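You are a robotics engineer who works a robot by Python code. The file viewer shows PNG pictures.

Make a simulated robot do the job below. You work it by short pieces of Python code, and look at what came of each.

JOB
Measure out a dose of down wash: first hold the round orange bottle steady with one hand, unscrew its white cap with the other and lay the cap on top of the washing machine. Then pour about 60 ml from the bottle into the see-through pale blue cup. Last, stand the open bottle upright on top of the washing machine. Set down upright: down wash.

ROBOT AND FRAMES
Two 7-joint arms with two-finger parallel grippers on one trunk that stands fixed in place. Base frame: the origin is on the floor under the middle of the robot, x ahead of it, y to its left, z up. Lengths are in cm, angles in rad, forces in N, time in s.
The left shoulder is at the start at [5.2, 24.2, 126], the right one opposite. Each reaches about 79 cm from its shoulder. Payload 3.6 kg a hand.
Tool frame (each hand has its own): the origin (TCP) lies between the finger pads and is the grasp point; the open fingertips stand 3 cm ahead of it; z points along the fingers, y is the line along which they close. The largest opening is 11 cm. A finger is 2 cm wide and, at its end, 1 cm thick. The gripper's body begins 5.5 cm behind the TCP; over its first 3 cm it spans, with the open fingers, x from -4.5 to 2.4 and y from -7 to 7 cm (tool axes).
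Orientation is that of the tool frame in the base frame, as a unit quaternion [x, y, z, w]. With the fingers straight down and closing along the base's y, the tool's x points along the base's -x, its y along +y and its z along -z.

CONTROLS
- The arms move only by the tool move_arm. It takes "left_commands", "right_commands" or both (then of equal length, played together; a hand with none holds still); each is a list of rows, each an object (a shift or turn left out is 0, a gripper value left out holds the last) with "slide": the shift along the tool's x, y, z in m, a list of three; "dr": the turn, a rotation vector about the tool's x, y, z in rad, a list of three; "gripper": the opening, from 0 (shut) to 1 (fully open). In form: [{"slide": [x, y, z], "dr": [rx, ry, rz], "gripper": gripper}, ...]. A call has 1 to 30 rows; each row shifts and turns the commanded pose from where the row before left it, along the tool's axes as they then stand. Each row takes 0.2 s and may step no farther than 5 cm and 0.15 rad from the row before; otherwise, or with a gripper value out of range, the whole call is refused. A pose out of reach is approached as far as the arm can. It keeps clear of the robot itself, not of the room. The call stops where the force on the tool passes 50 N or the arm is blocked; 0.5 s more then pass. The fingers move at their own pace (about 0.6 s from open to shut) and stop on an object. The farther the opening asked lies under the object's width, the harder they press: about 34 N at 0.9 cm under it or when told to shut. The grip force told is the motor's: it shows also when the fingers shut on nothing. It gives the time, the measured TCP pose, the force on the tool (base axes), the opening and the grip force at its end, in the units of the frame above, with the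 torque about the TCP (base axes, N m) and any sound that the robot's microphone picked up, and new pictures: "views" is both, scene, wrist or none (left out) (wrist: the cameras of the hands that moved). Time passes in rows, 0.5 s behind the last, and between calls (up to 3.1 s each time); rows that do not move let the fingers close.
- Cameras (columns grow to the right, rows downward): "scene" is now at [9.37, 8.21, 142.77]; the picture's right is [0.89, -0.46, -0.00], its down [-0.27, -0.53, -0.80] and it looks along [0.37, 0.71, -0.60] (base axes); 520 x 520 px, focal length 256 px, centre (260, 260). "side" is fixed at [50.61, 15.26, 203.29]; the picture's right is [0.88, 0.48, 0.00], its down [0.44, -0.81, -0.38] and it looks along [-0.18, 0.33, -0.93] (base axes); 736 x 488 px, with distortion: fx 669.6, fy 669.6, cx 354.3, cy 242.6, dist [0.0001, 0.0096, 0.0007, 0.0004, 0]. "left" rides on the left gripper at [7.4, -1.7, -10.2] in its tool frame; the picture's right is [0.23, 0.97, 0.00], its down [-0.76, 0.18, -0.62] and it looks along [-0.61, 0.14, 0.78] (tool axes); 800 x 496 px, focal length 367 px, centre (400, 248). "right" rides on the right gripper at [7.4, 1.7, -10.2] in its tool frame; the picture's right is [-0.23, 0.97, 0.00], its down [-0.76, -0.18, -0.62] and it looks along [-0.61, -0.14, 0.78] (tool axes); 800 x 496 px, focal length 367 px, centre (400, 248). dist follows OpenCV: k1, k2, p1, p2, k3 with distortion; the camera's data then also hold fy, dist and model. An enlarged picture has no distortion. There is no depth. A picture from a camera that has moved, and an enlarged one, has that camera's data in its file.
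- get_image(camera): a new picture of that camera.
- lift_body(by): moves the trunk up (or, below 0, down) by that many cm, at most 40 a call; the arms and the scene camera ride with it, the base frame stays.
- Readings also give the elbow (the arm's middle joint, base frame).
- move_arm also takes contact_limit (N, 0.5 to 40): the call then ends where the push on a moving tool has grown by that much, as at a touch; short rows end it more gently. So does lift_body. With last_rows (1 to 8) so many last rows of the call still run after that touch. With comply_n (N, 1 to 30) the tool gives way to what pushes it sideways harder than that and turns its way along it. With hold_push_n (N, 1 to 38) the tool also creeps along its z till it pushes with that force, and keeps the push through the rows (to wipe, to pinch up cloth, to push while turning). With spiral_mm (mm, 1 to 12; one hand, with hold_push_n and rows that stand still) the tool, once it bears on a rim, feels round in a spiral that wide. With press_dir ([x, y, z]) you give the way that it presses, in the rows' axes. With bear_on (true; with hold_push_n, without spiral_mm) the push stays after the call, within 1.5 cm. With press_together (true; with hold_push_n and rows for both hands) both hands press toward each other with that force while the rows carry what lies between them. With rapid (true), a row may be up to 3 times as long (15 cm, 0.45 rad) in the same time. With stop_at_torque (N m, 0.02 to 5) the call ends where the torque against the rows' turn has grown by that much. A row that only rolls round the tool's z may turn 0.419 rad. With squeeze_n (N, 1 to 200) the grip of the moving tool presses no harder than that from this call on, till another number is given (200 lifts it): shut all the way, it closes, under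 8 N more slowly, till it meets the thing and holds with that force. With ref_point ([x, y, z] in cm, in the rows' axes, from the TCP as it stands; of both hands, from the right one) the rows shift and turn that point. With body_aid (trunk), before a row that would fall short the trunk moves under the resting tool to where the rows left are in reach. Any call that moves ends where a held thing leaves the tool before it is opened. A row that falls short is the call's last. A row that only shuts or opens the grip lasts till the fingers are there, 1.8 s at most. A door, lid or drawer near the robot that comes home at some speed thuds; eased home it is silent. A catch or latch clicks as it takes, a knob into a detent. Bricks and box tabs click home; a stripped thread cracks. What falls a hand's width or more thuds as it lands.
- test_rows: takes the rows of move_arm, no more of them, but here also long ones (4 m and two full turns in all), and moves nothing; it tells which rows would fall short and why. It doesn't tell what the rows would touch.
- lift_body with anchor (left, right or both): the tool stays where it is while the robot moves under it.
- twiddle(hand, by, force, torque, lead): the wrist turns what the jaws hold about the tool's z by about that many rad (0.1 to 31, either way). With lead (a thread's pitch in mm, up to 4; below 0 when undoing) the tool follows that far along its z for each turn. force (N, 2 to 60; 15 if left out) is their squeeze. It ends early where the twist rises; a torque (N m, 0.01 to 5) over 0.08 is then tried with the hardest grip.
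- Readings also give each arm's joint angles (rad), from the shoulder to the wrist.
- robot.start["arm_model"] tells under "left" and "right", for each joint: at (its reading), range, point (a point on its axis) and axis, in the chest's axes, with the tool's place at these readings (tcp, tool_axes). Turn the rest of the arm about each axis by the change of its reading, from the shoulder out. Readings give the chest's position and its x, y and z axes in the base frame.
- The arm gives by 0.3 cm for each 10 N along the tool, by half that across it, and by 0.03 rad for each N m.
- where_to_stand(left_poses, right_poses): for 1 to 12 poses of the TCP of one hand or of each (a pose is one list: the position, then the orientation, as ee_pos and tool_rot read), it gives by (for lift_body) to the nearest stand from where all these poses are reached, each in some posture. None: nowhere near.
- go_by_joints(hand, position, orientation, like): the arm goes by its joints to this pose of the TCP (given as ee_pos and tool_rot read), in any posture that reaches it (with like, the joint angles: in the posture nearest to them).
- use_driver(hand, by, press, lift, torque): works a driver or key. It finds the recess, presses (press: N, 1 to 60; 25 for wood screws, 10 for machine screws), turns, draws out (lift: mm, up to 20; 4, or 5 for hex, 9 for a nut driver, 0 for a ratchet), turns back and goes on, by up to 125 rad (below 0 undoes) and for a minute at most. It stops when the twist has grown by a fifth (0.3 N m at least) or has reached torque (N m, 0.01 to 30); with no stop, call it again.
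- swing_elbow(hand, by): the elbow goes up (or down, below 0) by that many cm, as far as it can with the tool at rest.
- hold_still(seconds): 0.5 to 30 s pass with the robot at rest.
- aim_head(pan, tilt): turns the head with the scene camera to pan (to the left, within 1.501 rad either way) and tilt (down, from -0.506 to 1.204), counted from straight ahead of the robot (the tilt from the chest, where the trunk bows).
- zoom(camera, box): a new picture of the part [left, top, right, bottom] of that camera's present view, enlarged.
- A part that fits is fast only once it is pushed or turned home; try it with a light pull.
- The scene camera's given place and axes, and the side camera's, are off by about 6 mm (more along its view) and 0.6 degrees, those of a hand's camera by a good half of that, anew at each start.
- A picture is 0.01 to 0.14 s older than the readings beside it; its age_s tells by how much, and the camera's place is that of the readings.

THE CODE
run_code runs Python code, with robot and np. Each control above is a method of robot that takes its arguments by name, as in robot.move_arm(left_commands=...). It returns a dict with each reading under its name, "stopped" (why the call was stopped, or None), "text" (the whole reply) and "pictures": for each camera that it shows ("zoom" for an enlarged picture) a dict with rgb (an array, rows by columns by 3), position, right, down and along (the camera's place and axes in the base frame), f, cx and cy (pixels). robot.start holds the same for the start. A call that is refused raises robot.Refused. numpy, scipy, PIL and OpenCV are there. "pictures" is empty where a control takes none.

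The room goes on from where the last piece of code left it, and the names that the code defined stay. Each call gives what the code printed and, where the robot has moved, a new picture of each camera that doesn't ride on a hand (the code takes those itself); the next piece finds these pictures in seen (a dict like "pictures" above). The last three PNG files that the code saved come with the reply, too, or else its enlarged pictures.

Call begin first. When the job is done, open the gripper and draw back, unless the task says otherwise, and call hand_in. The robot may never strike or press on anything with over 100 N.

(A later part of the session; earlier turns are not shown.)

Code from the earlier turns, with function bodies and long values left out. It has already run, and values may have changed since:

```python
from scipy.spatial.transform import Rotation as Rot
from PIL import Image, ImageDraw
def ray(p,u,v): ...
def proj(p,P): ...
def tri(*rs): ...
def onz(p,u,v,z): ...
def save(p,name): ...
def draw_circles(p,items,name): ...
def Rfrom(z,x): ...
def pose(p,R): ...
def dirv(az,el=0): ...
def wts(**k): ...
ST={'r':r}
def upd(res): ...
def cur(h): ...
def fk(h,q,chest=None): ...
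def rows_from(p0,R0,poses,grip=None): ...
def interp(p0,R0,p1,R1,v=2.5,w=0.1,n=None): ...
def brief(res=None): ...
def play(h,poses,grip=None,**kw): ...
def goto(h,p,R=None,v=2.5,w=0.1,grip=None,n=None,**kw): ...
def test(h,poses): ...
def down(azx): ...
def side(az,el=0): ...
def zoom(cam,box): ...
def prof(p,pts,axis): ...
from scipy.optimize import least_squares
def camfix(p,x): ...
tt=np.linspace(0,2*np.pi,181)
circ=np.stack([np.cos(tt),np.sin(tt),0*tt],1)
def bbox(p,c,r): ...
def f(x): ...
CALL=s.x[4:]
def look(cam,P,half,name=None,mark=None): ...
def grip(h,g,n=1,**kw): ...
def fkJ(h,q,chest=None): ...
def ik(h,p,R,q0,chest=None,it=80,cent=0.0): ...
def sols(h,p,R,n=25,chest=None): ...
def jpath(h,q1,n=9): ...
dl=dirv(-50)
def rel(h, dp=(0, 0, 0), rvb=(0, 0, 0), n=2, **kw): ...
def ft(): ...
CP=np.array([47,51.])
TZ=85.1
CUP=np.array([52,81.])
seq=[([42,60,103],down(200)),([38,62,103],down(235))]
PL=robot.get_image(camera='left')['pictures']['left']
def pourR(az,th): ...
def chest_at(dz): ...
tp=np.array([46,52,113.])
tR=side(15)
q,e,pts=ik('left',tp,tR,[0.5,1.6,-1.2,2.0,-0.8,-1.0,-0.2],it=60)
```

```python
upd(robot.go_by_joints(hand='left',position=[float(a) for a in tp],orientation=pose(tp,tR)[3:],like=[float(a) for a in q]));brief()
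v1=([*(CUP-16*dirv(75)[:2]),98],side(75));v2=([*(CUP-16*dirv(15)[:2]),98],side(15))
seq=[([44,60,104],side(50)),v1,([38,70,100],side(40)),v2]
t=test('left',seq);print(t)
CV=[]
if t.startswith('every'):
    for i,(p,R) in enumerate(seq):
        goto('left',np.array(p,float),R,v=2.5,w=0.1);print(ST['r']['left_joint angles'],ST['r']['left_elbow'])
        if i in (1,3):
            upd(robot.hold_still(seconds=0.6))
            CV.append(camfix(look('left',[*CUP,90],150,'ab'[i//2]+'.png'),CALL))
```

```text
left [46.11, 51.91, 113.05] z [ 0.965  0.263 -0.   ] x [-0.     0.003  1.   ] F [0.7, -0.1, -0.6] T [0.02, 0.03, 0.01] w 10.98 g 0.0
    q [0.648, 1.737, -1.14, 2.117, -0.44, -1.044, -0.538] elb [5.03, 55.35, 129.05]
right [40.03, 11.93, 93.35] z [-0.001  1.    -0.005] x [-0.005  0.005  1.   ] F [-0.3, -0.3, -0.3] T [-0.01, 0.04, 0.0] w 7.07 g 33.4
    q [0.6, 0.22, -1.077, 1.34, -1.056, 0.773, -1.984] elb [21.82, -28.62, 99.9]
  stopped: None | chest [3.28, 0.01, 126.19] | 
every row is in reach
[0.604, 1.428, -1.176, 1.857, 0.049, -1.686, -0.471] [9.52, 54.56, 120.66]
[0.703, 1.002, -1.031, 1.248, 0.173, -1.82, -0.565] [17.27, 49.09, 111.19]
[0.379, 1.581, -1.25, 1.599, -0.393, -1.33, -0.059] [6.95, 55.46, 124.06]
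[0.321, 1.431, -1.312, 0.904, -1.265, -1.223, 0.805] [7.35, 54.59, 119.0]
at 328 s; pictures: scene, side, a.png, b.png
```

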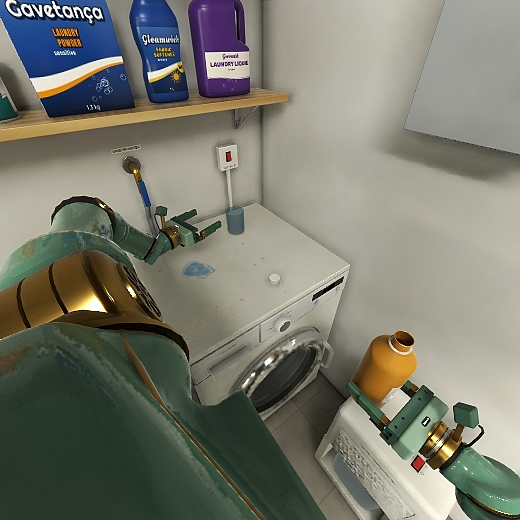

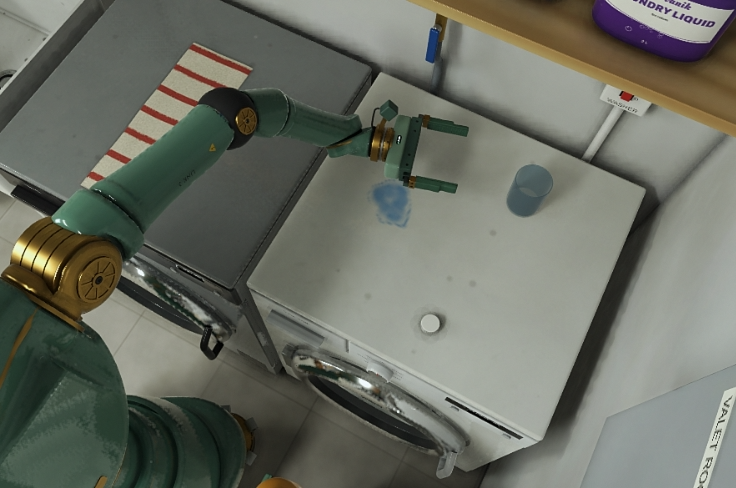

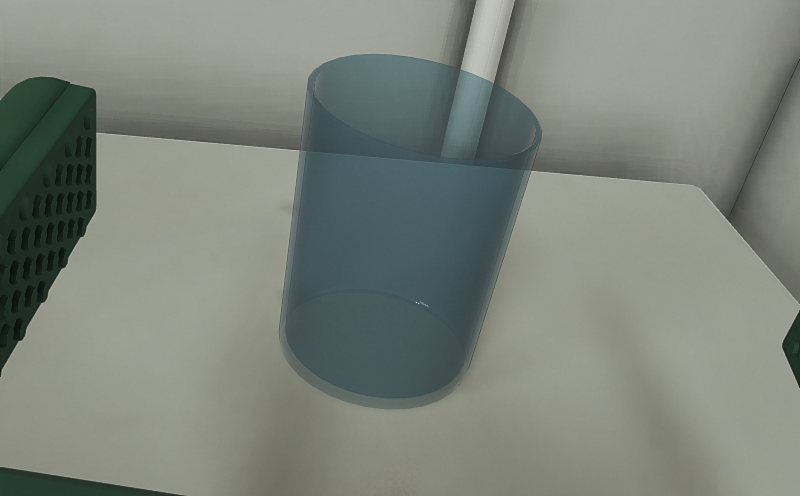

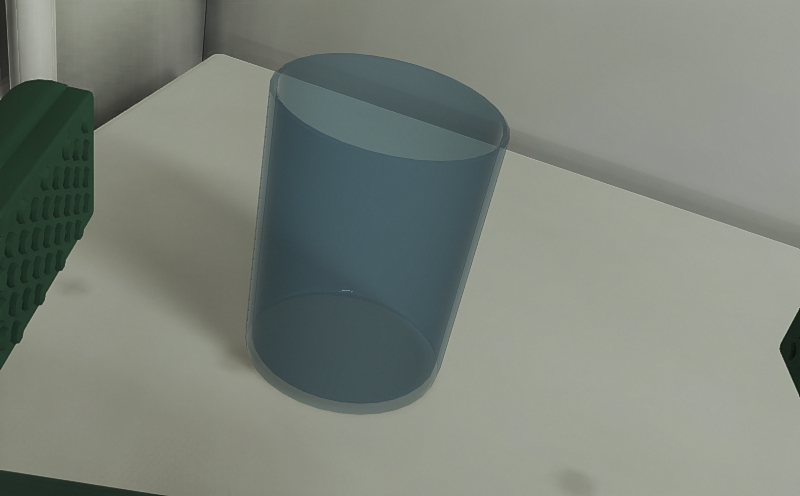

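```python
nan=np.nan
ob=[dict(rim=[307,54,542,nan],base=[279,nan,470,409],floor=[285,290,467,399]),dict(rim=[270,53,510,nan],base=[246,nan,439,415],floor=[252,292,436,404])]
def f(x):
    cx,cy,zr,ro,rb,zf,ri,zb=x[:8];e=[]
    for p,o in zip(CV,ob):
        e+=[bbox(p,[cx,cy,zr],ro)-o['rim'],bbox(p,[cx,cy,zb],rb)-o['base'],bbox(p,[cx,cy,zf],ri)-o['floor']]
    e=np.concatenate(e+[[(zb-TZ)*10]]);return e[~np.isnan(e)]
s=least_squares(f,[52,81,94.3,3.4,3.3,85.5,3.15,85.1]);print(s.x,s.fun)
cx_,cy_,ZRIM,RO,RB,ZF,RI,ZB=s.x
CUP=np.array([cx_,cy_])
print('60 ml level over the floor',60/(np.pi*RI**2))
for i in (0,1): draw_circles(CV[i],[([*CUP,ZRIM],RO),([*CUP,ZB],RB),([*CUP,ZF],RI)],'ab'[i]+'.png')
```

```text
[52.282 82.135 94.029  3.494  3.331 85.332  3.143 85.085] [ 1.491 -0.08   1.255  0.325 -0.83  -0.874  0.74  -2.23  -1.431 -0.436  0.691  1.201  1.57  -1.123  0.18   0.523 -0.626  0.255 -0.561  1.777 -0.148]
60 ml level over the floor 1.933205304063469
at 328 s; pictures: a.png, b.png
```

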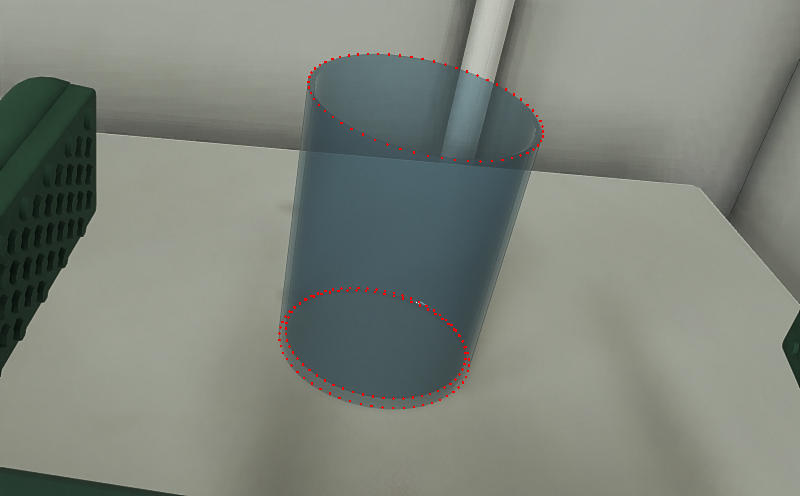

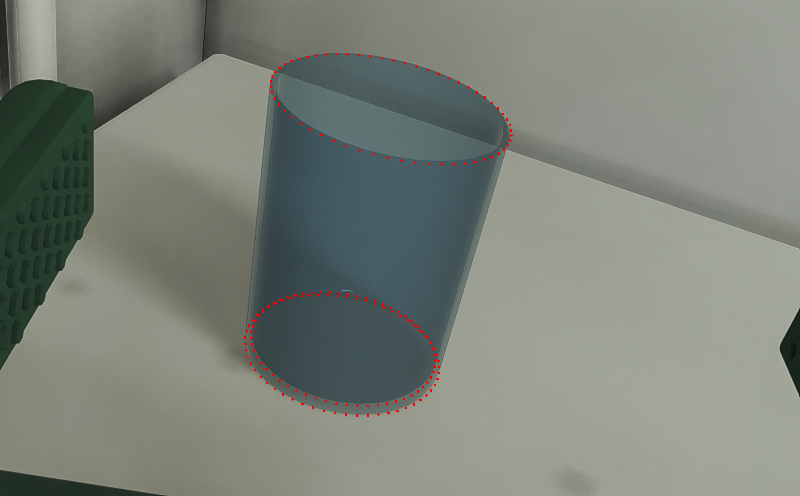

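```python
pr,Rr=cur('right');H2=np.array([pr[0],pr[1],pr[2]+5.7])
seq=[([38,64,104],side(10)),([39,40,104],side(-25)),(H2-11*dl,side(-50)),(H2,side(-50))]
t=test('left',seq);print(t)
if t.startswith('every'):
    for p,R in seq[:3]:
        goto('left',np.array(p,float),R,v=2.5,w=0.1);print(ST['r']['left_joint angles'],ST['r']['left_elbow'])
upd(robot.aim_head(pan=0.25,tilt=0.85));brief()
PL=camfix(robot.get_image(camera='left')['pictures']['left'],CALL)
zb=pr[2]-4.3
draw_circles(PL,[([pr[0],pr[1],zb+0.5],3.55),([pr[0],pr[1],zb+10],3.55),([pr[0],pr[1],zb+15.1],3.55),([pr[0],pr[1],zb+18.0],1.65)],'a.png')
```

```text
every row is in reach
[0.304, 1.747, -1.279, 1.665, -1.012, -1.243, 0.326] [5.43, 55.4, 128.42]
[0.251, 1.696, -1.127, 2.053, -1.504, -1.063, 0.145] [6.37, 55.35, 127.31]
[0.307, 1.365, -1.227, 2.19, -1.939, -0.724, -0.087] [7.98, 54.24, 116.85]
left [33.12, 20.65, 98.87] z [ 0.644 -0.765  0.003] x [-0.002  0.002  1.   ] F [0.2, 0.0, -0.1] T [0.02, -0.02, -0.05] w 10.98 g 0.0
    q [0.307, 1.365, -1.227, 2.189, -1.939, -0.724, -0.087] elb [7.98, 54.24, 116.85]
right [40.02, 11.93, 93.36] z [-0.001  1.    -0.005] x [-0.005  0.005  1.   ] F [-0.3, -0.4, 0.2] T [0.01, -0.01, -0.01] w 7.07 g 33.3
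    q [0.607, 0.23, -1.08, 1.365, -1.059, 0.757, -1.958] elb [21.79, -28.86, 99.28]
  stopped: None | chest [3.36, 0.07, 125.65] |
at 338 s; pictures: scene, side, a.png
```

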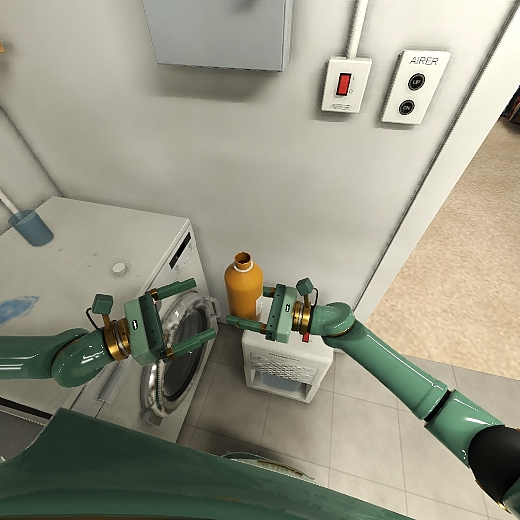

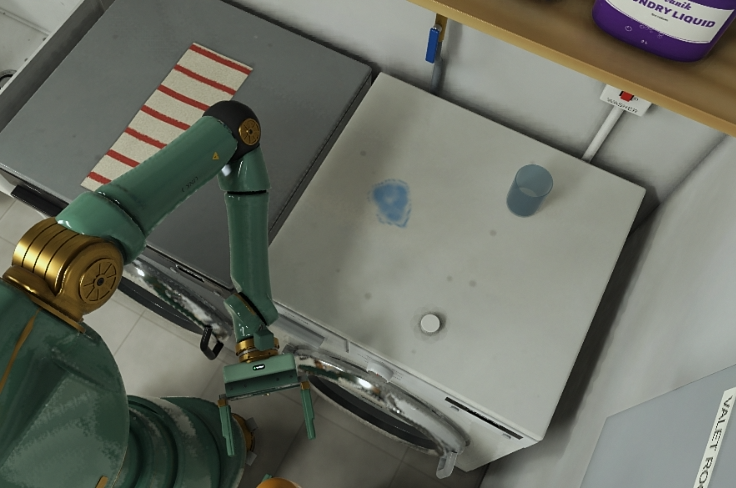

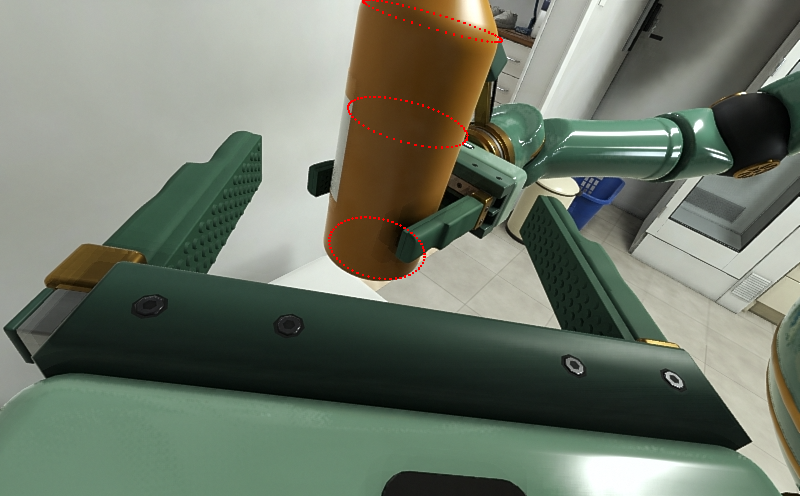

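```python
goto('left',H2+[0.08,0.06,0]-4*dl,side(-50),v=1.5,contact_limit=3)
goto('left',H2+[0.08,0.06,0],side(-50),v=1.0,contact_limit=3)
upd(robot.hold_still(seconds=10));brief()
grip('left',0.72,3)
grip('left',0.0,5,squeeze_n=10);brief()
grip('left',0.0,5,squeeze_n=200)
upd(robot.hold_still(seconds=3));brief()
look('scene',H2,70,'b.png')
```

```text
left [39.97, 11.95, 98.96] z [ 0.645 -0.765  0.003] x [-0.003  0.001  1.   ] F [-0.1, -0.1, -0.03] T [0.01, 0.0, 0.01] w 10.98 g 0.0
    q [0.394, 1.009, -1.089, 2.107, -1.71, -0.342, -0.524] elb [12.11, 49.35, 107.63]
right [40.03, 11.92, 93.36] z [ 0.     1.    -0.006] x [-0.006  0.006  1.   ] F [-0.02, 0.09, -0.04] T [-0.02, 0.01, 0.02] w 7.07 g 34.0
    q [0.607, 0.23, -1.08, 1.365, -1.059, 0.757, -1.958] elb [21.79, -28.86, 99.28]
  stopped: None | chest [3.37, 0.06, 125.65] | 
left [40.02, 11.98, 98.97] z [ 0.647 -0.762  0.   ] x [0. 0. 1.] F [-0.67, 0.08, 0.05] T [0.0, 0.0, -0.03] w 7.12 g 10.3
    q [0.394, 1.009, -1.087, 2.107, -1.705, -0.339, -0.527] elb [12.11, 49.35, 107.63]
right [40.05, 11.92, 93.38] z [ 0.     1.    -0.006] x [-0.002  0.006  1.   ] F [0.69, 0.14, -0.14] T [-0.02, 0.04, 0.0] w 7.07 g 33.4
    q [0.609, 0.23, -1.08, 1.367, -1.059, 0.757, -1.957] elb [21.79, -28.86, 99.28]
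  stopped: None | chest [3.37, 0.06, 125.65] | 
left [40.11, 12.02, 98.92] z [ 0.651 -0.759  0.001] x [-0.002 -0.001  1.   ] F [-1.16, 0.6, -0.03] T [0.15, -0.16, 0.62] w 7.05 g 32.7
    q [0.386, 1.005, -1.08, 2.107, -1.695, -0.339, -0.545] elb [12.05, 48.93, 107.73]
right [40.06, 11.91, 93.36] z [ 0.005  1.    -0.005] x [0.001 0.005 1.   ] F [1.26, -0.8, 0.04] T [-0.16, 0.14, -0.61] w 7.07 g 33.0
    q [0.606, 0.23, -1.08, 1.368, -1.059, 0.75, -1.951] elb [21.66, -28.7, 99.27]
  stopped: None | chest [3.37, 0.06, 125.65] |
at 360 s; pictures: scene, side, b.png
```

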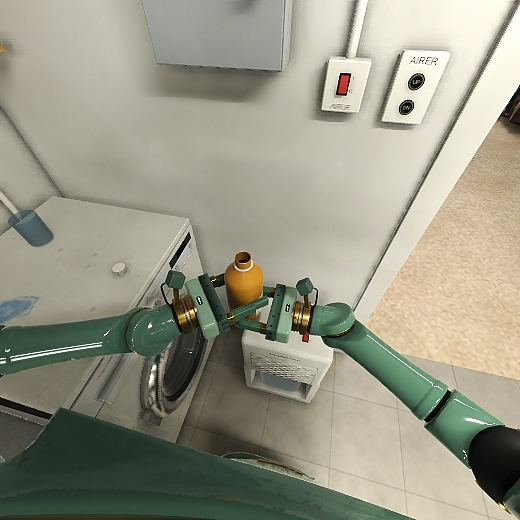

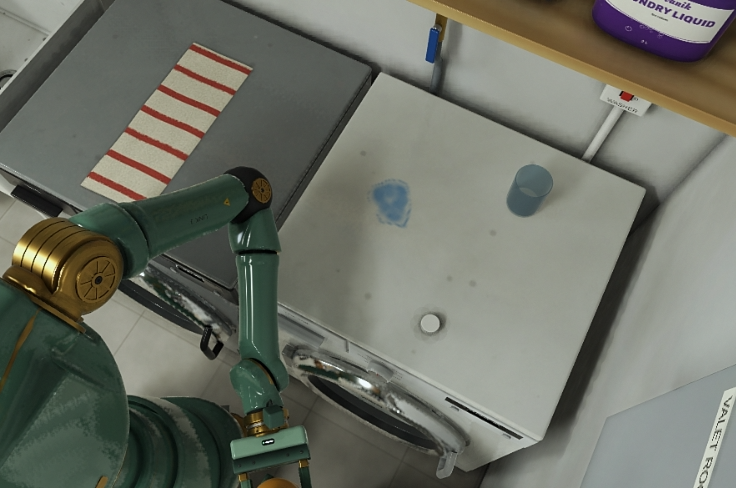

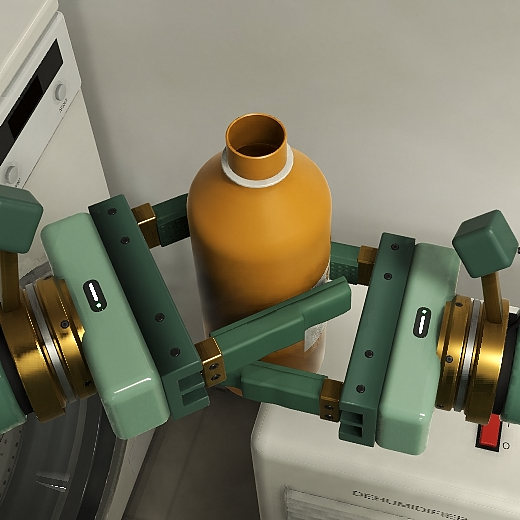

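```python
grip('right',0.72,3)
upd(robot.hold_still(seconds=5));brief()
look('scene',H2,70,'a.png')
grip('right',1.0,3)
goto('right',np.array([pr[0],pr[1]-13,pr[2]]),side(90),v=1.5,contact_limit=3)
upd(robot.hold_still(seconds=20));brief()
look('scene',H2,70,'b.png')
```

```text
left [40.08, 11.93, 98.99] z [ 0.648 -0.761  0.001] x [0.001 0.001 1.   ] F [0.02, -0.11, -0.12] T [0.01, 0.01, 0.0] w 7.05 g 32.8
    q [0.393, 1.007, -1.087, 2.107, -1.705, -0.34, -0.529] elb [12.29, 48.96, 108.1]
right [40.05, 11.92, 93.36] z [-0.002  1.    -0.004] x [-0.006  0.004  1.   ] F [0.05, -0.01, 0.03] T [0.03, -0.03, 0.0] w 7.86 g 0.0
    q [0.607, 0.229, -1.079, 1.363, -1.058, 0.763, -1.963] elb [22.19, -28.71, 99.43]
  stopped: None | chest [3.37, 0.06, 125.65] | 
left [40.08, 11.92, 98.99] z [ 0.646 -0.763 -0.001] x [0.002 0.001 1.   ] F [0.0, -0.01, 0.04] T [-0.03, 0.01, 0.03] w 7.05 g 32.9
    q [0.393, 1.007, -1.087, 2.107, -1.705, -0.34, -0.529] elb [12.29, 48.96, 108.1]
right [40.02, -1.06, 93.25] z [-0.003  1.    -0.003] x [-0.003  0.003  1.   ] F [-0.06, 0.0, -0.03] T [0.0, -0.02, 0.03] w 10.98 g 0.0
    q [0.527, 0.536, -0.963, 1.522, -0.993, 0.962, -2.072] elb [18.59, -37.83, 100.76]
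  stopped: None | chest [3.37, 0.05, 125.65] |
at 393 s; pictures: scene, side, a.png, b.png
```

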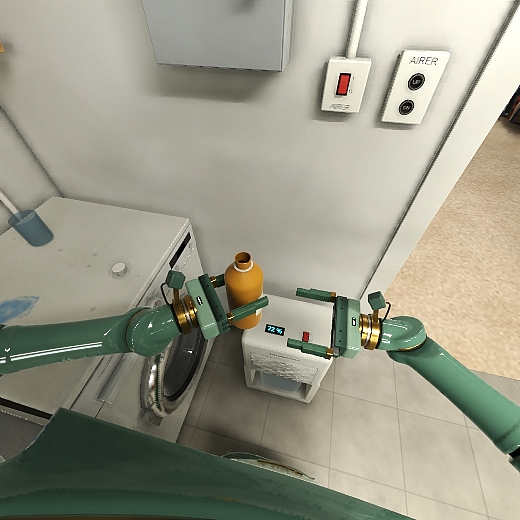

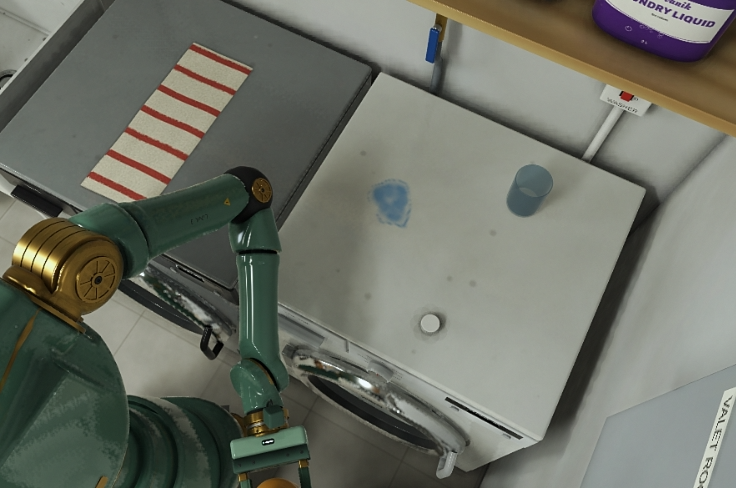

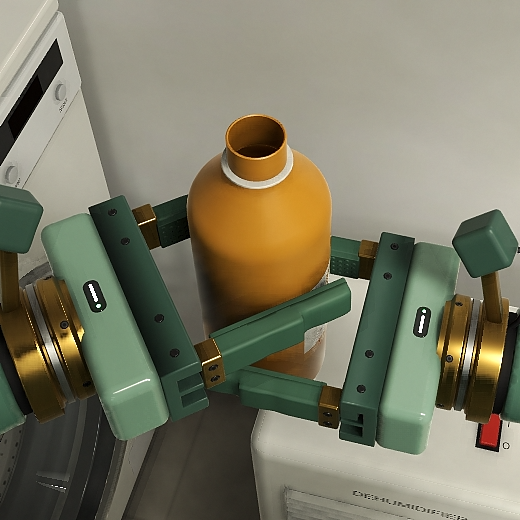

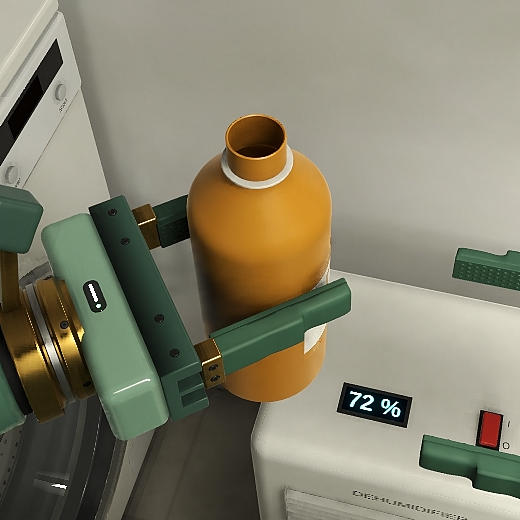

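```python
seq=[([40,20,104],side(-45)),([40,40,104],side(-15)),([39,60,104],side(25))]
t=test('left',seq);print(t)
if t.startswith('every'):
    for p,R in seq:
        res=goto('left',np.array(p,float),R,v=1.6,w=0.06);print(ST['r']['left_joint angles'],ST['r']['left_elbow'],ST['r']['left_width'])
        if res['stopped']:break
upd(robot.aim_head(pan=1.0,tilt=0.55))
goto('left',np.array([37,70,104.]),side(45),v=1.6,w=0.06)
res=upd(robot.lift_body(by=-15,anchor='both'));brief();print(res['chest axes'])
```

```text
every row is in reach
[0.351, 1.311, -0.993, 2.239, -1.67, -0.454, -0.328] [9.31, 53.69, 116.1] 7.05
[0.162, 1.677, -1.031, 2.131, -1.203, -1.107, -0.093] [6.6, 55.44, 126.29] 7.05
[0.239, 1.738, -1.133, 1.944, -0.501, -1.395, -0.077] [5.86, 55.47, 127.88] 7.05
left [37.09, 69.93, 104.05] z [0.706 0.708 0.006] x [-0.004 -0.005  1.   ] F [0.5, 0.0, -3.3] T [0.02, 0.01, 0.01] w 7.05 g 32.6
    q [0.445, 2.229, -1.162, 2.073, -0.126, -1.293, 0.012] elb [7.75, 50.3, 127.4]
right [40.16, -1.06, 93.4] z [ 0.     1.    -0.004] x [-0.004  0.004  1.   ] F [-0.4, 0.0, -0.3] T [-0.03, 0.01, 0.02] w 10.98 g 0.2
    q [0.798, 0.777, -0.99, 2.11, -1.082, 0.597, -1.436] elb [24.37, -44.13, 91.16]
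  stopped: None | chest [8.22, 0.12, 111.04] | 
[[0.9741, -0.0001, -0.2259], [0.0, 1.0, -0.0003], [0.2259, 0.0003, 0.9741]]
at 410 s; pictures: scene, side
```

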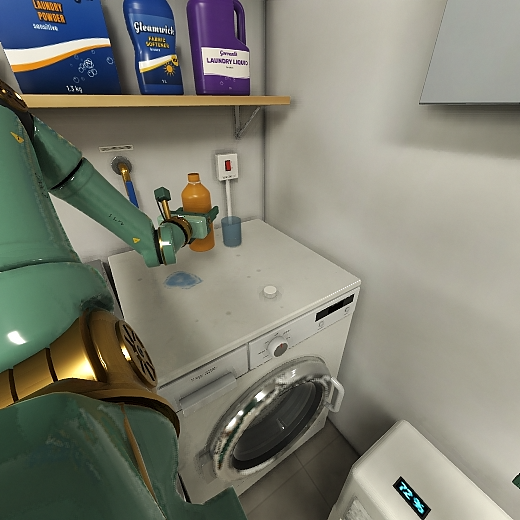

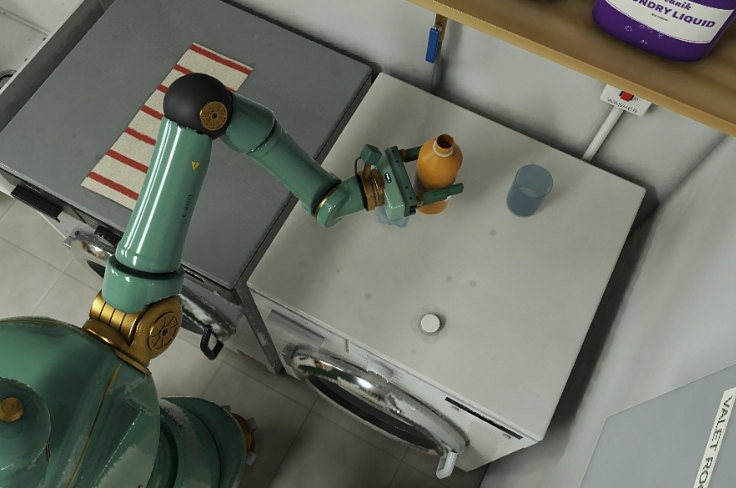

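```python
obsR=side(82,15);obsP=np.array([46,26,93.])
t=test('right',[([44,10,93],side(85,8)),(obsP,obsR)]);print(t)
if t.startswith('every'):
    goto('right',np.array([44,10,93.]),side(85,8),v=2.5);goto('right',obsP,obsR,v=2)
AZP=80;hp=dirv(AZP-90);zp=dirv(AZP)
T0=np.array([*CUP,103.])-13*hp
t=test('left',[(T0,side(AZP)),(T0+[0,0,-2]+2*hp,pourR(AZP,45)),(np.array([*CUP,97.])-10*hp,pourR(AZP,95))]);print(t)
if t.startswith('every'):
    goto('left',T0,side(AZP),v=1.4,w=0.06)
upd(robot.hold_still(seconds=30));brief()
OR0=look('right',[46,82,98],170,'a.png')
OS0=look('side',[*T0[:2],105],70,'b.png')
```

```text
every row is in reach
OFF by 0.4 0.004
every row is in reach
left [39.24, 84.26, 103.16] z [ 0.172  0.985 -0.005] x [0.001 0.005 1.   ] F [0.0, -0.04, -2.94] T [0.0, -0.01, 0.0] w 7.05 g 32.5
    q [0.19, 1.829, -0.564, 1.421, 0.511, -1.347, -0.606] elb [12.68, 54.71, 117.02]
right [46.27, 26.25, 93.09] z [0.135 0.955 0.265] x [-0.039 -0.262  0.964] F [0.02, -0.03, 0.04] T [0.0, 0.01, 0.0] w 10.98 g 0.1
    q [0.766, -0.206, -0.944, 1.276, -1.129, 0.517, -1.852] elb [27.0, -15.41, 85.64]
  stopped: None | chest [8.2, 0.15, 111.02] |
at 449 s; pictures: scene, side, a.png, b.png
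```

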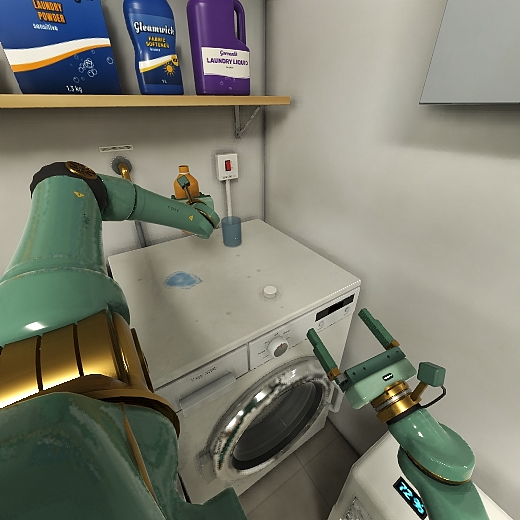

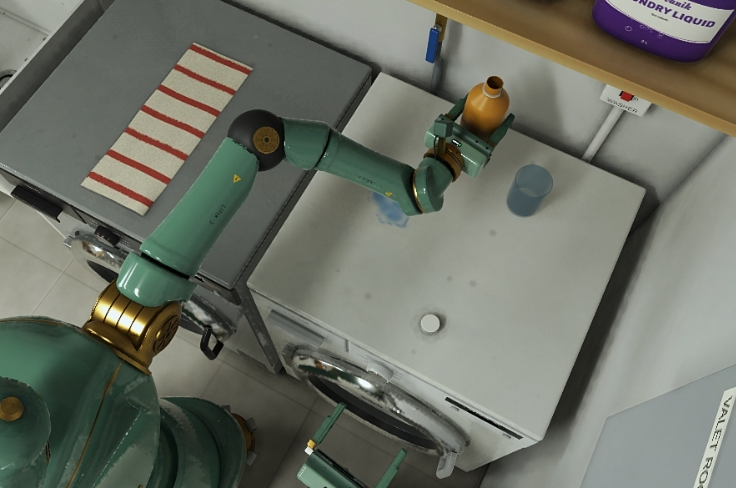

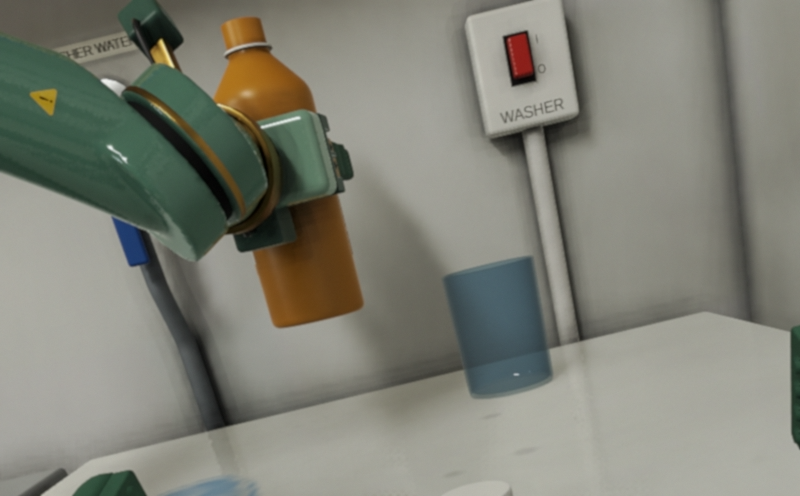

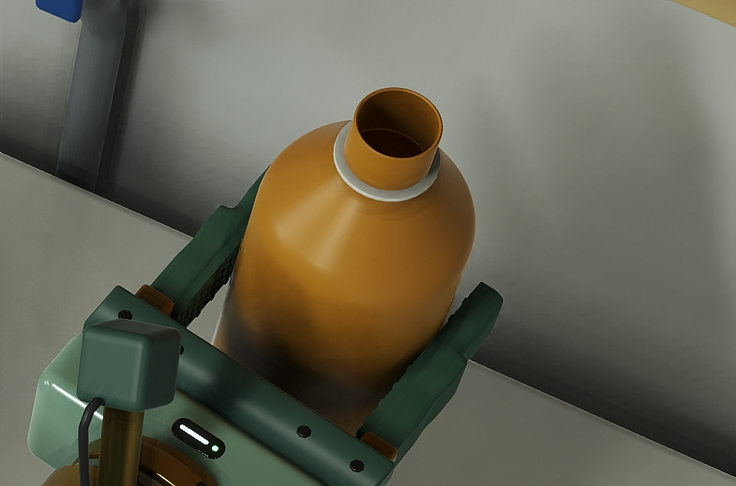

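```python
W0=-2.94
MX=9.7
def bottle_pts(p,R):
    pts=[]
    for x,r in [(MX,1.37),(MX-1.8,1.65),(MX-4.75,3.55),(-9.5,3.55)]:
        pts.append(p+x*R[:,0]+r*(np.cos(tt[::3])[:,None]*R[:,1]+np.sin(tt[::3])[:,None]*R[:,2]))
    return np.concatenate(pts)
def cup_pts(): return np.concatenate([np.array([*CUP,z])+r*circ[::3] for z,r in ((ZRIM,RO),(ZB,RB))])
def overlay(p,P,name,col=(255,0,0)):
    im=Image.fromarray(p['rgb'].astype(np.uint8));d=ImageDraw.Draw(im)
    for a in proj(p,P): d.ellipse([a[0]-.6,a[1]-.6,a[0]+.6,a[1]+.6],fill=col)
    im.save(name)
p,R=cur('left')
Za=look('right',[46,82,99],150);overlay(Za,np.concatenate([bottle_pts(p,R),cup_pts()]),'a.png')
Zb=look('side',[46,83,100],120);overlay(Zb,np.concatenate([bottle_pts(p,R),cup_pts()]),'b.png')
# lip path
prof_=np.array([(0,1.37),(-1.7,1.37),(-1.75,1.65),(-1.95,1.65),(-2.0,1.38),(-4.75,3.55),(-19.6,3.55)])
dense=np.concatenate([np.linspace(prof_[i],prof_[i+1],40) for i in range(len(prof_)-1)])
def clearance(th,u,hg):
    t=np.radians(th);a=np.array([np.sin(t),np.cos(t)]);n=np.array([np.cos(t),-np.sin(t)])
    P=np.array([u,hg])+dense[:,:1]*a+(dense[:,1:]-1.37)*n
    dx=np.maximum(np.abs(P[:,0])-RO,0);dz=np.maximum(P[:,1],0)
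    return np.hypot(dx,dz).min(),P[:,1].min()+ZRIM-TZ
TH=[0,15,30,45,55,65,75,85,100]
UU=[-11.6,-7.5,-4,-1.8,-1.2,-1.0,-1.0,-0.9,-0.6]
HH=[18.8,16.5,12.5,8.8,6.5,4.6,3.3,2.6,2.4]
for th,u,hg in zip(TH,UU,HH): print(th,u,hg,np.round(clearance(th,u,hg),2))
```

```text
0 -11.6 18.8 [5.93 8.13]
15 -7.5 16.5 [5.96 5.93]
30 -4 12.5 [4.51 3.36]
45 -1.8 8.8 [2.84 2.33]
55 -1.2 6.5 [1.83 2.4 ]
65 -1.0 4.6 [1.08 3.27]
75 -1.0 3.3 [1.21 5.05]
85 -0.9 2.6 [1.35 7.65]
100 -0.6 2.4 [ 1.97 10.01]
at 449 s; pictures: a.png, b.png
```

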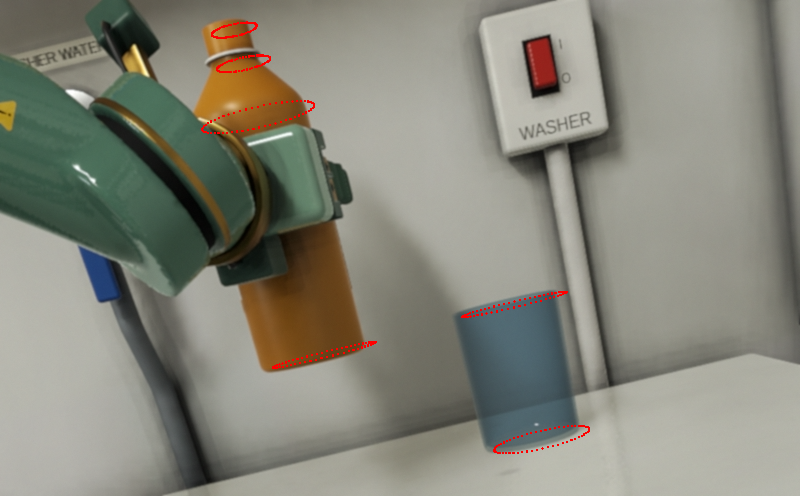

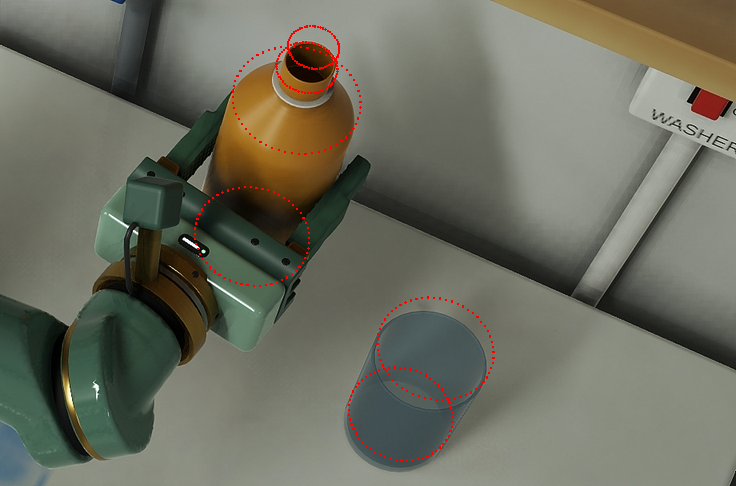

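```python
MX=10.0
o,dr_=ray(Za,172,296);Pw=o+dr_*(66-o[1])/dr_[1];print('wrist low point',Pw,'TCP z',cur('left')[0][2])
HH=[19.0,17.0,13.3,9.5,7.1,5.1,3.6,2.8,2.5]
from scipy.interpolate import PchipInterpolator as PC
fu=PC(TH,UU);fh=PC(TH,HH)
def pour_pose(th):
    R=pourR(AZP,th)
    lip=np.array([*CUP,ZRIM])+float(fu(th))*hp+[0,0,float(fh(th))]
    return lip-MX*R[:,0]-1.37*R[:,1],R
print(pour_pose(0)[0],pourR(AZP,85)[:,1],[np.round(pour_pose(t)[0],1) for t in (30,45,55,65,75,85,95)])
print(test('left',[pour_pose(t) for t in (0,15,30,45,55,65,75,85,95,100)]))
def tilt_now():
    return np.degrees(np.arccos(cur('left')[1][2,0]))
def lip_now():
    p,R=cur('left');L=p+MX*R[:,0]+1.37*R[:,1]-np.array([*CUP,ZRIM]);return np.array([L@hp,L@zp,L[2]])
goto('left',*pour_pose(0),v=0.5)
ss=np.arange(1,29)/28;ss=3*ss**2-2*ss**3
play('left',[pour_pose(50*s_) for s_ in ss]);THC=50
upd(robot.hold_still(seconds=2));brief();print(tilt_now(),lip_now())
p,R=cur('left')
Za=look('right',[46,82,95],130,'a.png')
Zb=look('side',[48,82,95],80,'b.png')
Zc=look('scene',[50,82,92],35,'c.png')
```

```text
wrist low point [34.743 66.    98.906] TCP z 103.16
[ 39.509  84.387 103.029] [ 0.086 -0.015 -0.996] [array([42.3, 83.9, 99.4]), array([42.6, 83.8, 97.4]), array([42.3, 83.9, 96.5]), array([41.8, 84. , 96.1]), array([41.4, 84. , 96.4]), array([41.5, 84. , 97.3]), array([41.9, 84. , 98.8])]
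every row is in reach
left [42.46, 83.9, 96.96] z [0.174 0.985 0.   ] x [ 0.754 -0.133  0.643] F [-0.12, 0.15, -3.0] T [-0.03, -0.12, 0.02] w 7.05 g 31.9
    q [-0.614, 1.845, 0.037, 1.257, 0.543, -1.358, -1.297] elb [18.46, 54.36, 113.93]
right [46.27, 26.25, 93.09] z [0.13  0.955 0.266] x [-0.038 -0.264  0.964] F [0.03, -0.12, 0.12] T [0.03, 0.0, -0.02] w 10.98 g 0.0
    q [0.771, -0.202, -0.951, 1.278, -1.115, 0.511, -1.854] elb [27.14, -15.35, 85.58]
  stopped: None | chest [8.12, 0.12, 110.76] | 
49.993623981580434 [-1.439  0.03   8.311]
at 458 s; pictures: scene, side, a.png, b.png, c.png
```

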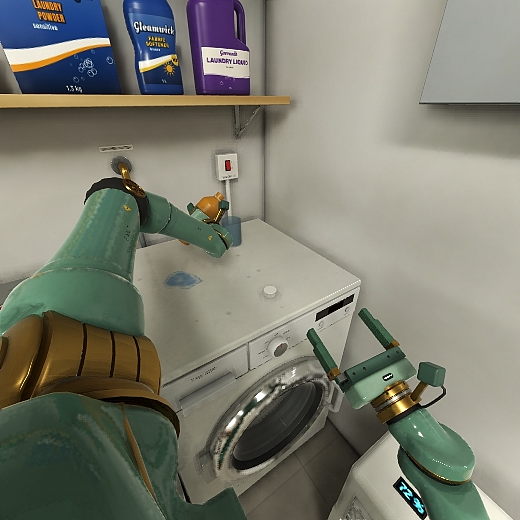

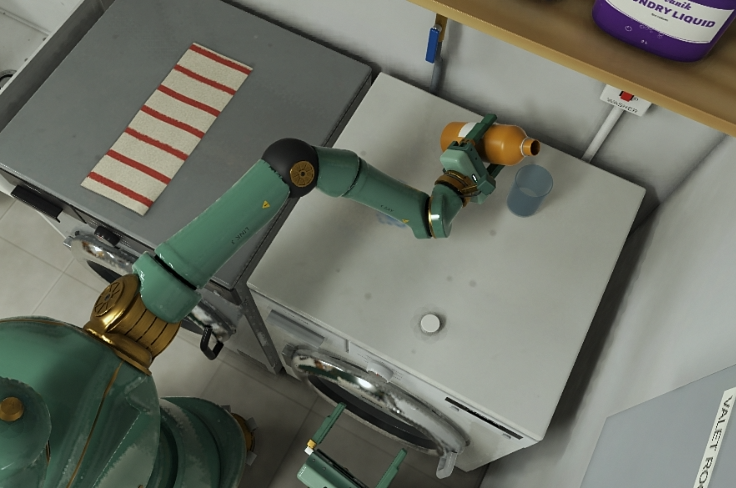

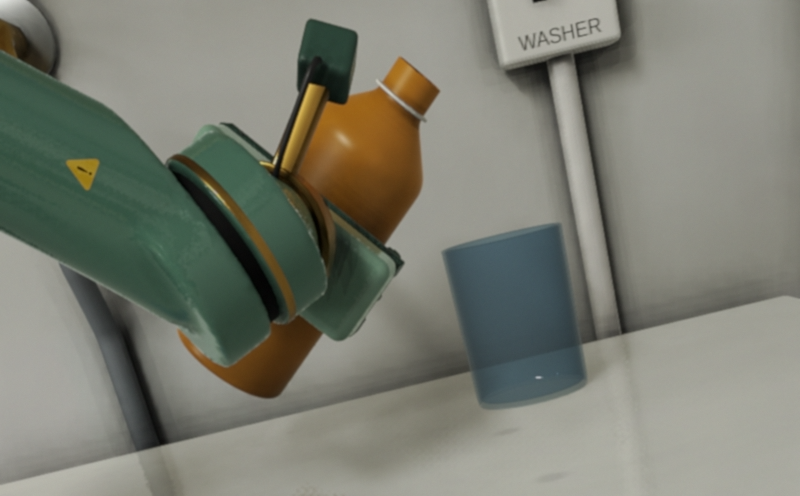

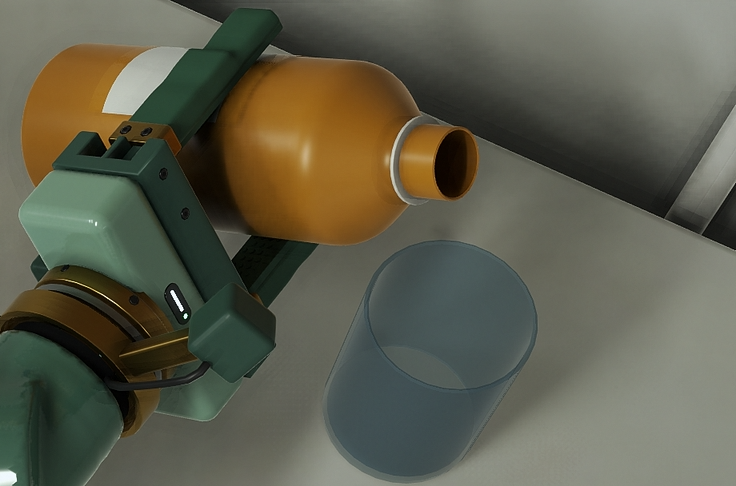

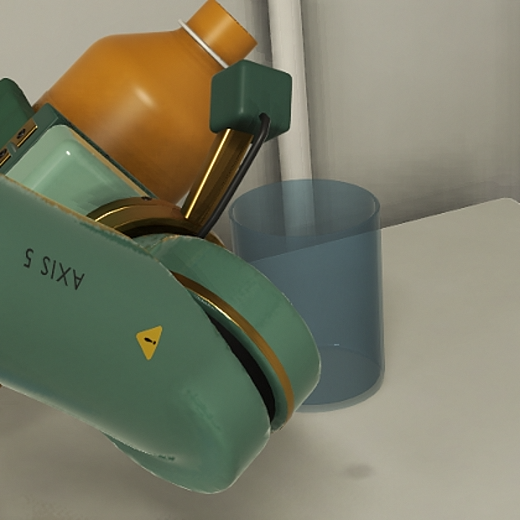

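```python
print(test('left',[pour_pose(t) for t in (55,65,75,85,95,100)]))
SB=[470,130,600,216+0];SB=[468,138,592,220]
PRr=robot.get_image(camera='right')['pictures']['right'];c=proj(PRr,[*CUP,92.]);RBOX=[int(c[0]-70),int(c[1]-43),int(c[0]+70),int(c[1]+44)]
def snap():
    return zoom('side',SB),zoom('right',RBOX)
zs,zr=snap()
save(zs,'a.png');save(zr,'b.png')
cen=proj(zs,[*CUP,ZF]);print(cen,RBOX)
REF0=(zs,zr)
```

```text
every row is in reach
[338.427 352.777] [340, 83, 480, 170]
at 458 s; pictures: scene, side, a.png, b.png
```

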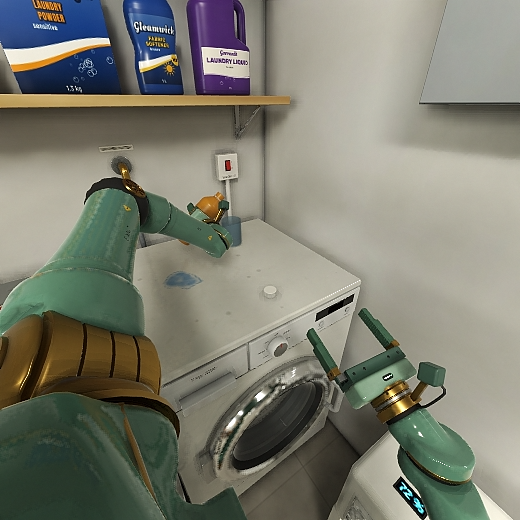

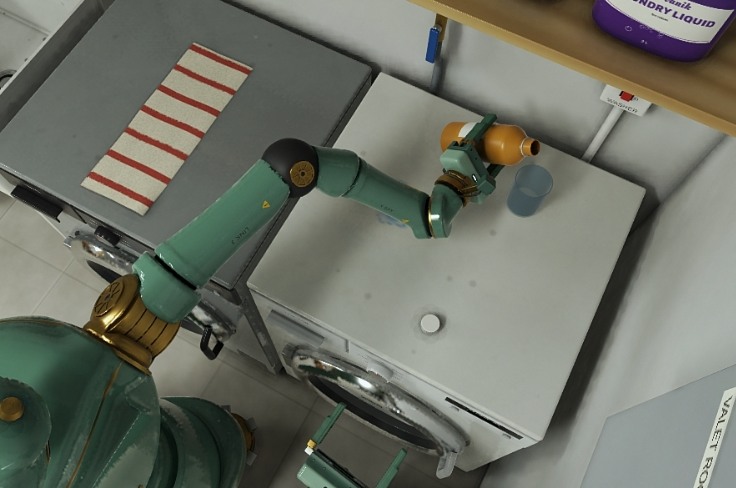

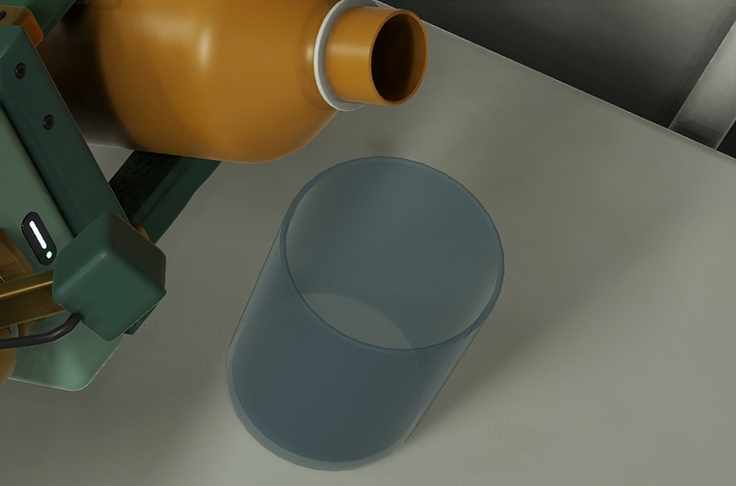

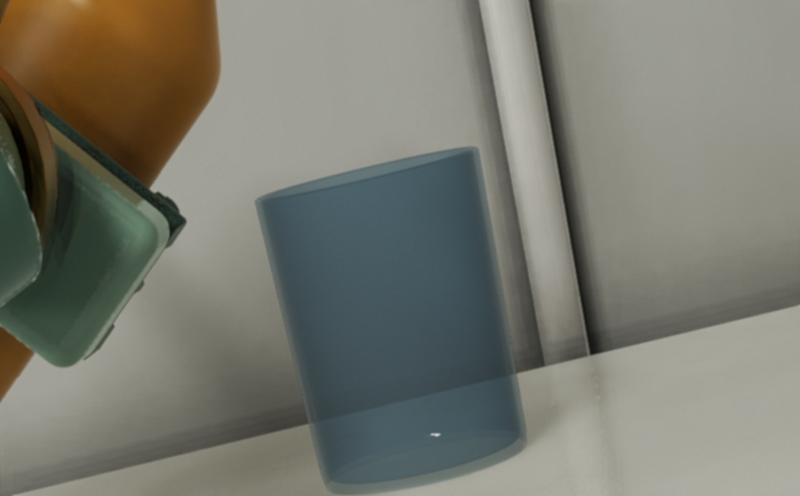

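```python
RBOX=[338,91,478,178]
def tilt_to(th,n=None,still=0):
    global THC
    if n is None: n=max(2,int(np.ceil(abs(th-THC)/1.0)))
    n=min(n,30-still)
    s_=np.arange(1,n+1)/n
    if n>3: s_=0.3*s_+0.7*(3*s_**2-2*s_**3)
    rows=rows_from(*pour_pose(THC),[pour_pose(THC+(th-THC)*k) for k in s_])+[{}]*still
    res=upd(robot.move_arm(left_commands=rows));THC=th
    if res['stopped']: print('STOPPED',res['stopped'])
    return res
def feat(zs):
    a=zs['rgb'].astype(float)
    ref=a[400:470,560:700].mean((0,1))
    return np.concatenate([a[308:332,345:375].mean((0,1))/ref,a[385:435,290:350].mean((0,1))/ref])*100
zs=zoom('side',SB);f0=feat(zs);print(f0)
LOG=[]
def creep(th_end,step,thr=2.5,still=2):
    global f0,zs
    while THC<th_end-1e-6:
        tilt_to(min(th_end,THC+step),n=2,still=still)
        zs=zoom('side',SB);f1=feat(zs);df=np.abs(f1-f0).max()
        print(round(THC,2),'meas %.2f'%tilt_now(),'t',ST['r']['clock'],'df %.1f'%df,lip_now(),ST['r']['left_ft_force'][2])
        if df>thr:
            zr=zoom('right',RBOX);LOG.append((zs,zr))
            print('CHANGE',f1-f0);tilt_to(THC-4,n=3);return True
        f0=f1
    return False
hit=creep(72,1.0)
zs,zr=snap();save(zs,'a.png');save(zr,'b.png');look('right',[46,82,95],130,'c.png');brief()
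```

```text
[59.919 65.378 68.216 45.712 54.997 62.253]
51.0 meas 51.02 t 458.8 df 0.1 [-1.337  0.082  7.997] -3.1
52.0 meas 52.11 t 459.7 df 0.1 [-1.274 -0.095  7.661] -3.1
53.0 meas 52.84 t 460.6 df 0.1 [-1.284 -0.063  7.45 ] -2.0
54.0 meas 54.20 t 461.5 df 0.4 [-1.187  0.104  7.13 ] -2.9
55.0 meas 55.13 t 462.4 df 0.2 [-1.06   0.129  7.115] -3.1
56.0 meas 56.14 t 463.3 df 0.2 [-1.214  0.043  6.856] -3.2
57.0 meas 57.34 t 464.2 df 0.5 [-1.183  0.049  6.764] -3.1
58.0 meas 58.15 t 465.1 df 0.5 [-1.22   0.139  6.364] -4.0
59.0 meas 59.14 t 466.3 df 0.2 [-1.173  0.017  6.296] -3.2
60.0 meas 60.05 t 467.1 df 0.1 [-1.095  0.001  6.117] -1.9
61.0 meas 61.32 t 468.0 df 0.3 [-0.844  0.071  5.719] -2.1
62.0 meas 61.83 t 468.9 df 0.1 [-1.087  0.042  5.615] -2.6
63.0 meas 62.91 t 469.8 df 0.1 [-1.027  0.029  5.415] -2.8
64.0 meas 63.99 t 470.7 df 0.2 [-0.96   0.018  5.285] -2.4
65.0 meas 65.09 t 471.6 df 0.2 [-1.055  0.014  5.071] -3.0
66.0 meas 66.06 t 472.5 df 0.1 [-1.081 -0.075  4.778] -3.2
67.0 meas 67.02 t 473.4 df 0.1 [-0.952  0.043  4.514] -2.9
68.0 meas 68.28 t 474.3 df 0.1 [-0.908 -0.072  4.48 ] -3.4
69.0 meas 68.99 t 475.2 df 0.1 [-1.047  0.09   4.429] -3.7
70.0 meas 70.14 t 476.1 df 0.0 [-1.182  0.106  4.171] -2.8
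71.0 meas 71.04 t 477.0 df 0.1 [-0.97   0.081  4.094] -3.5
72 meas 72.11 t 477.9 df 0.1 [-1.024  0.084  3.819] -2.8
left [41.5, 84.11, 96.08] z [ 0.173  0.985 -0.001] x [ 0.937 -0.164  0.307] F [-0.44, -0.26, -3.2] T [-0.03, -0.12, 0.0] w 7.05 g 32.3
    q [-0.607, 1.908, -0.103, 1.267, 0.588, -1.339, -1.569] elb [19.49, 53.6, 115.16]
right [46.27, 26.25, 93.09] z [0.133 0.955 0.265] x [-0.037 -0.263  0.964] F [-0.11, 0.04, -0.18] T [0.03, 0.02, 0.01] w 10.98 g 0.0
    q [0.771, -0.202, -0.951, 1.278, -1.115, 0.511, -1.854] elb [27.14, -15.35, 85.58]
  stopped: None | chest [8.12, 0.13, 110.76] |
at 478 s; pictures: scene, side, a.png, b.png, c.png
```

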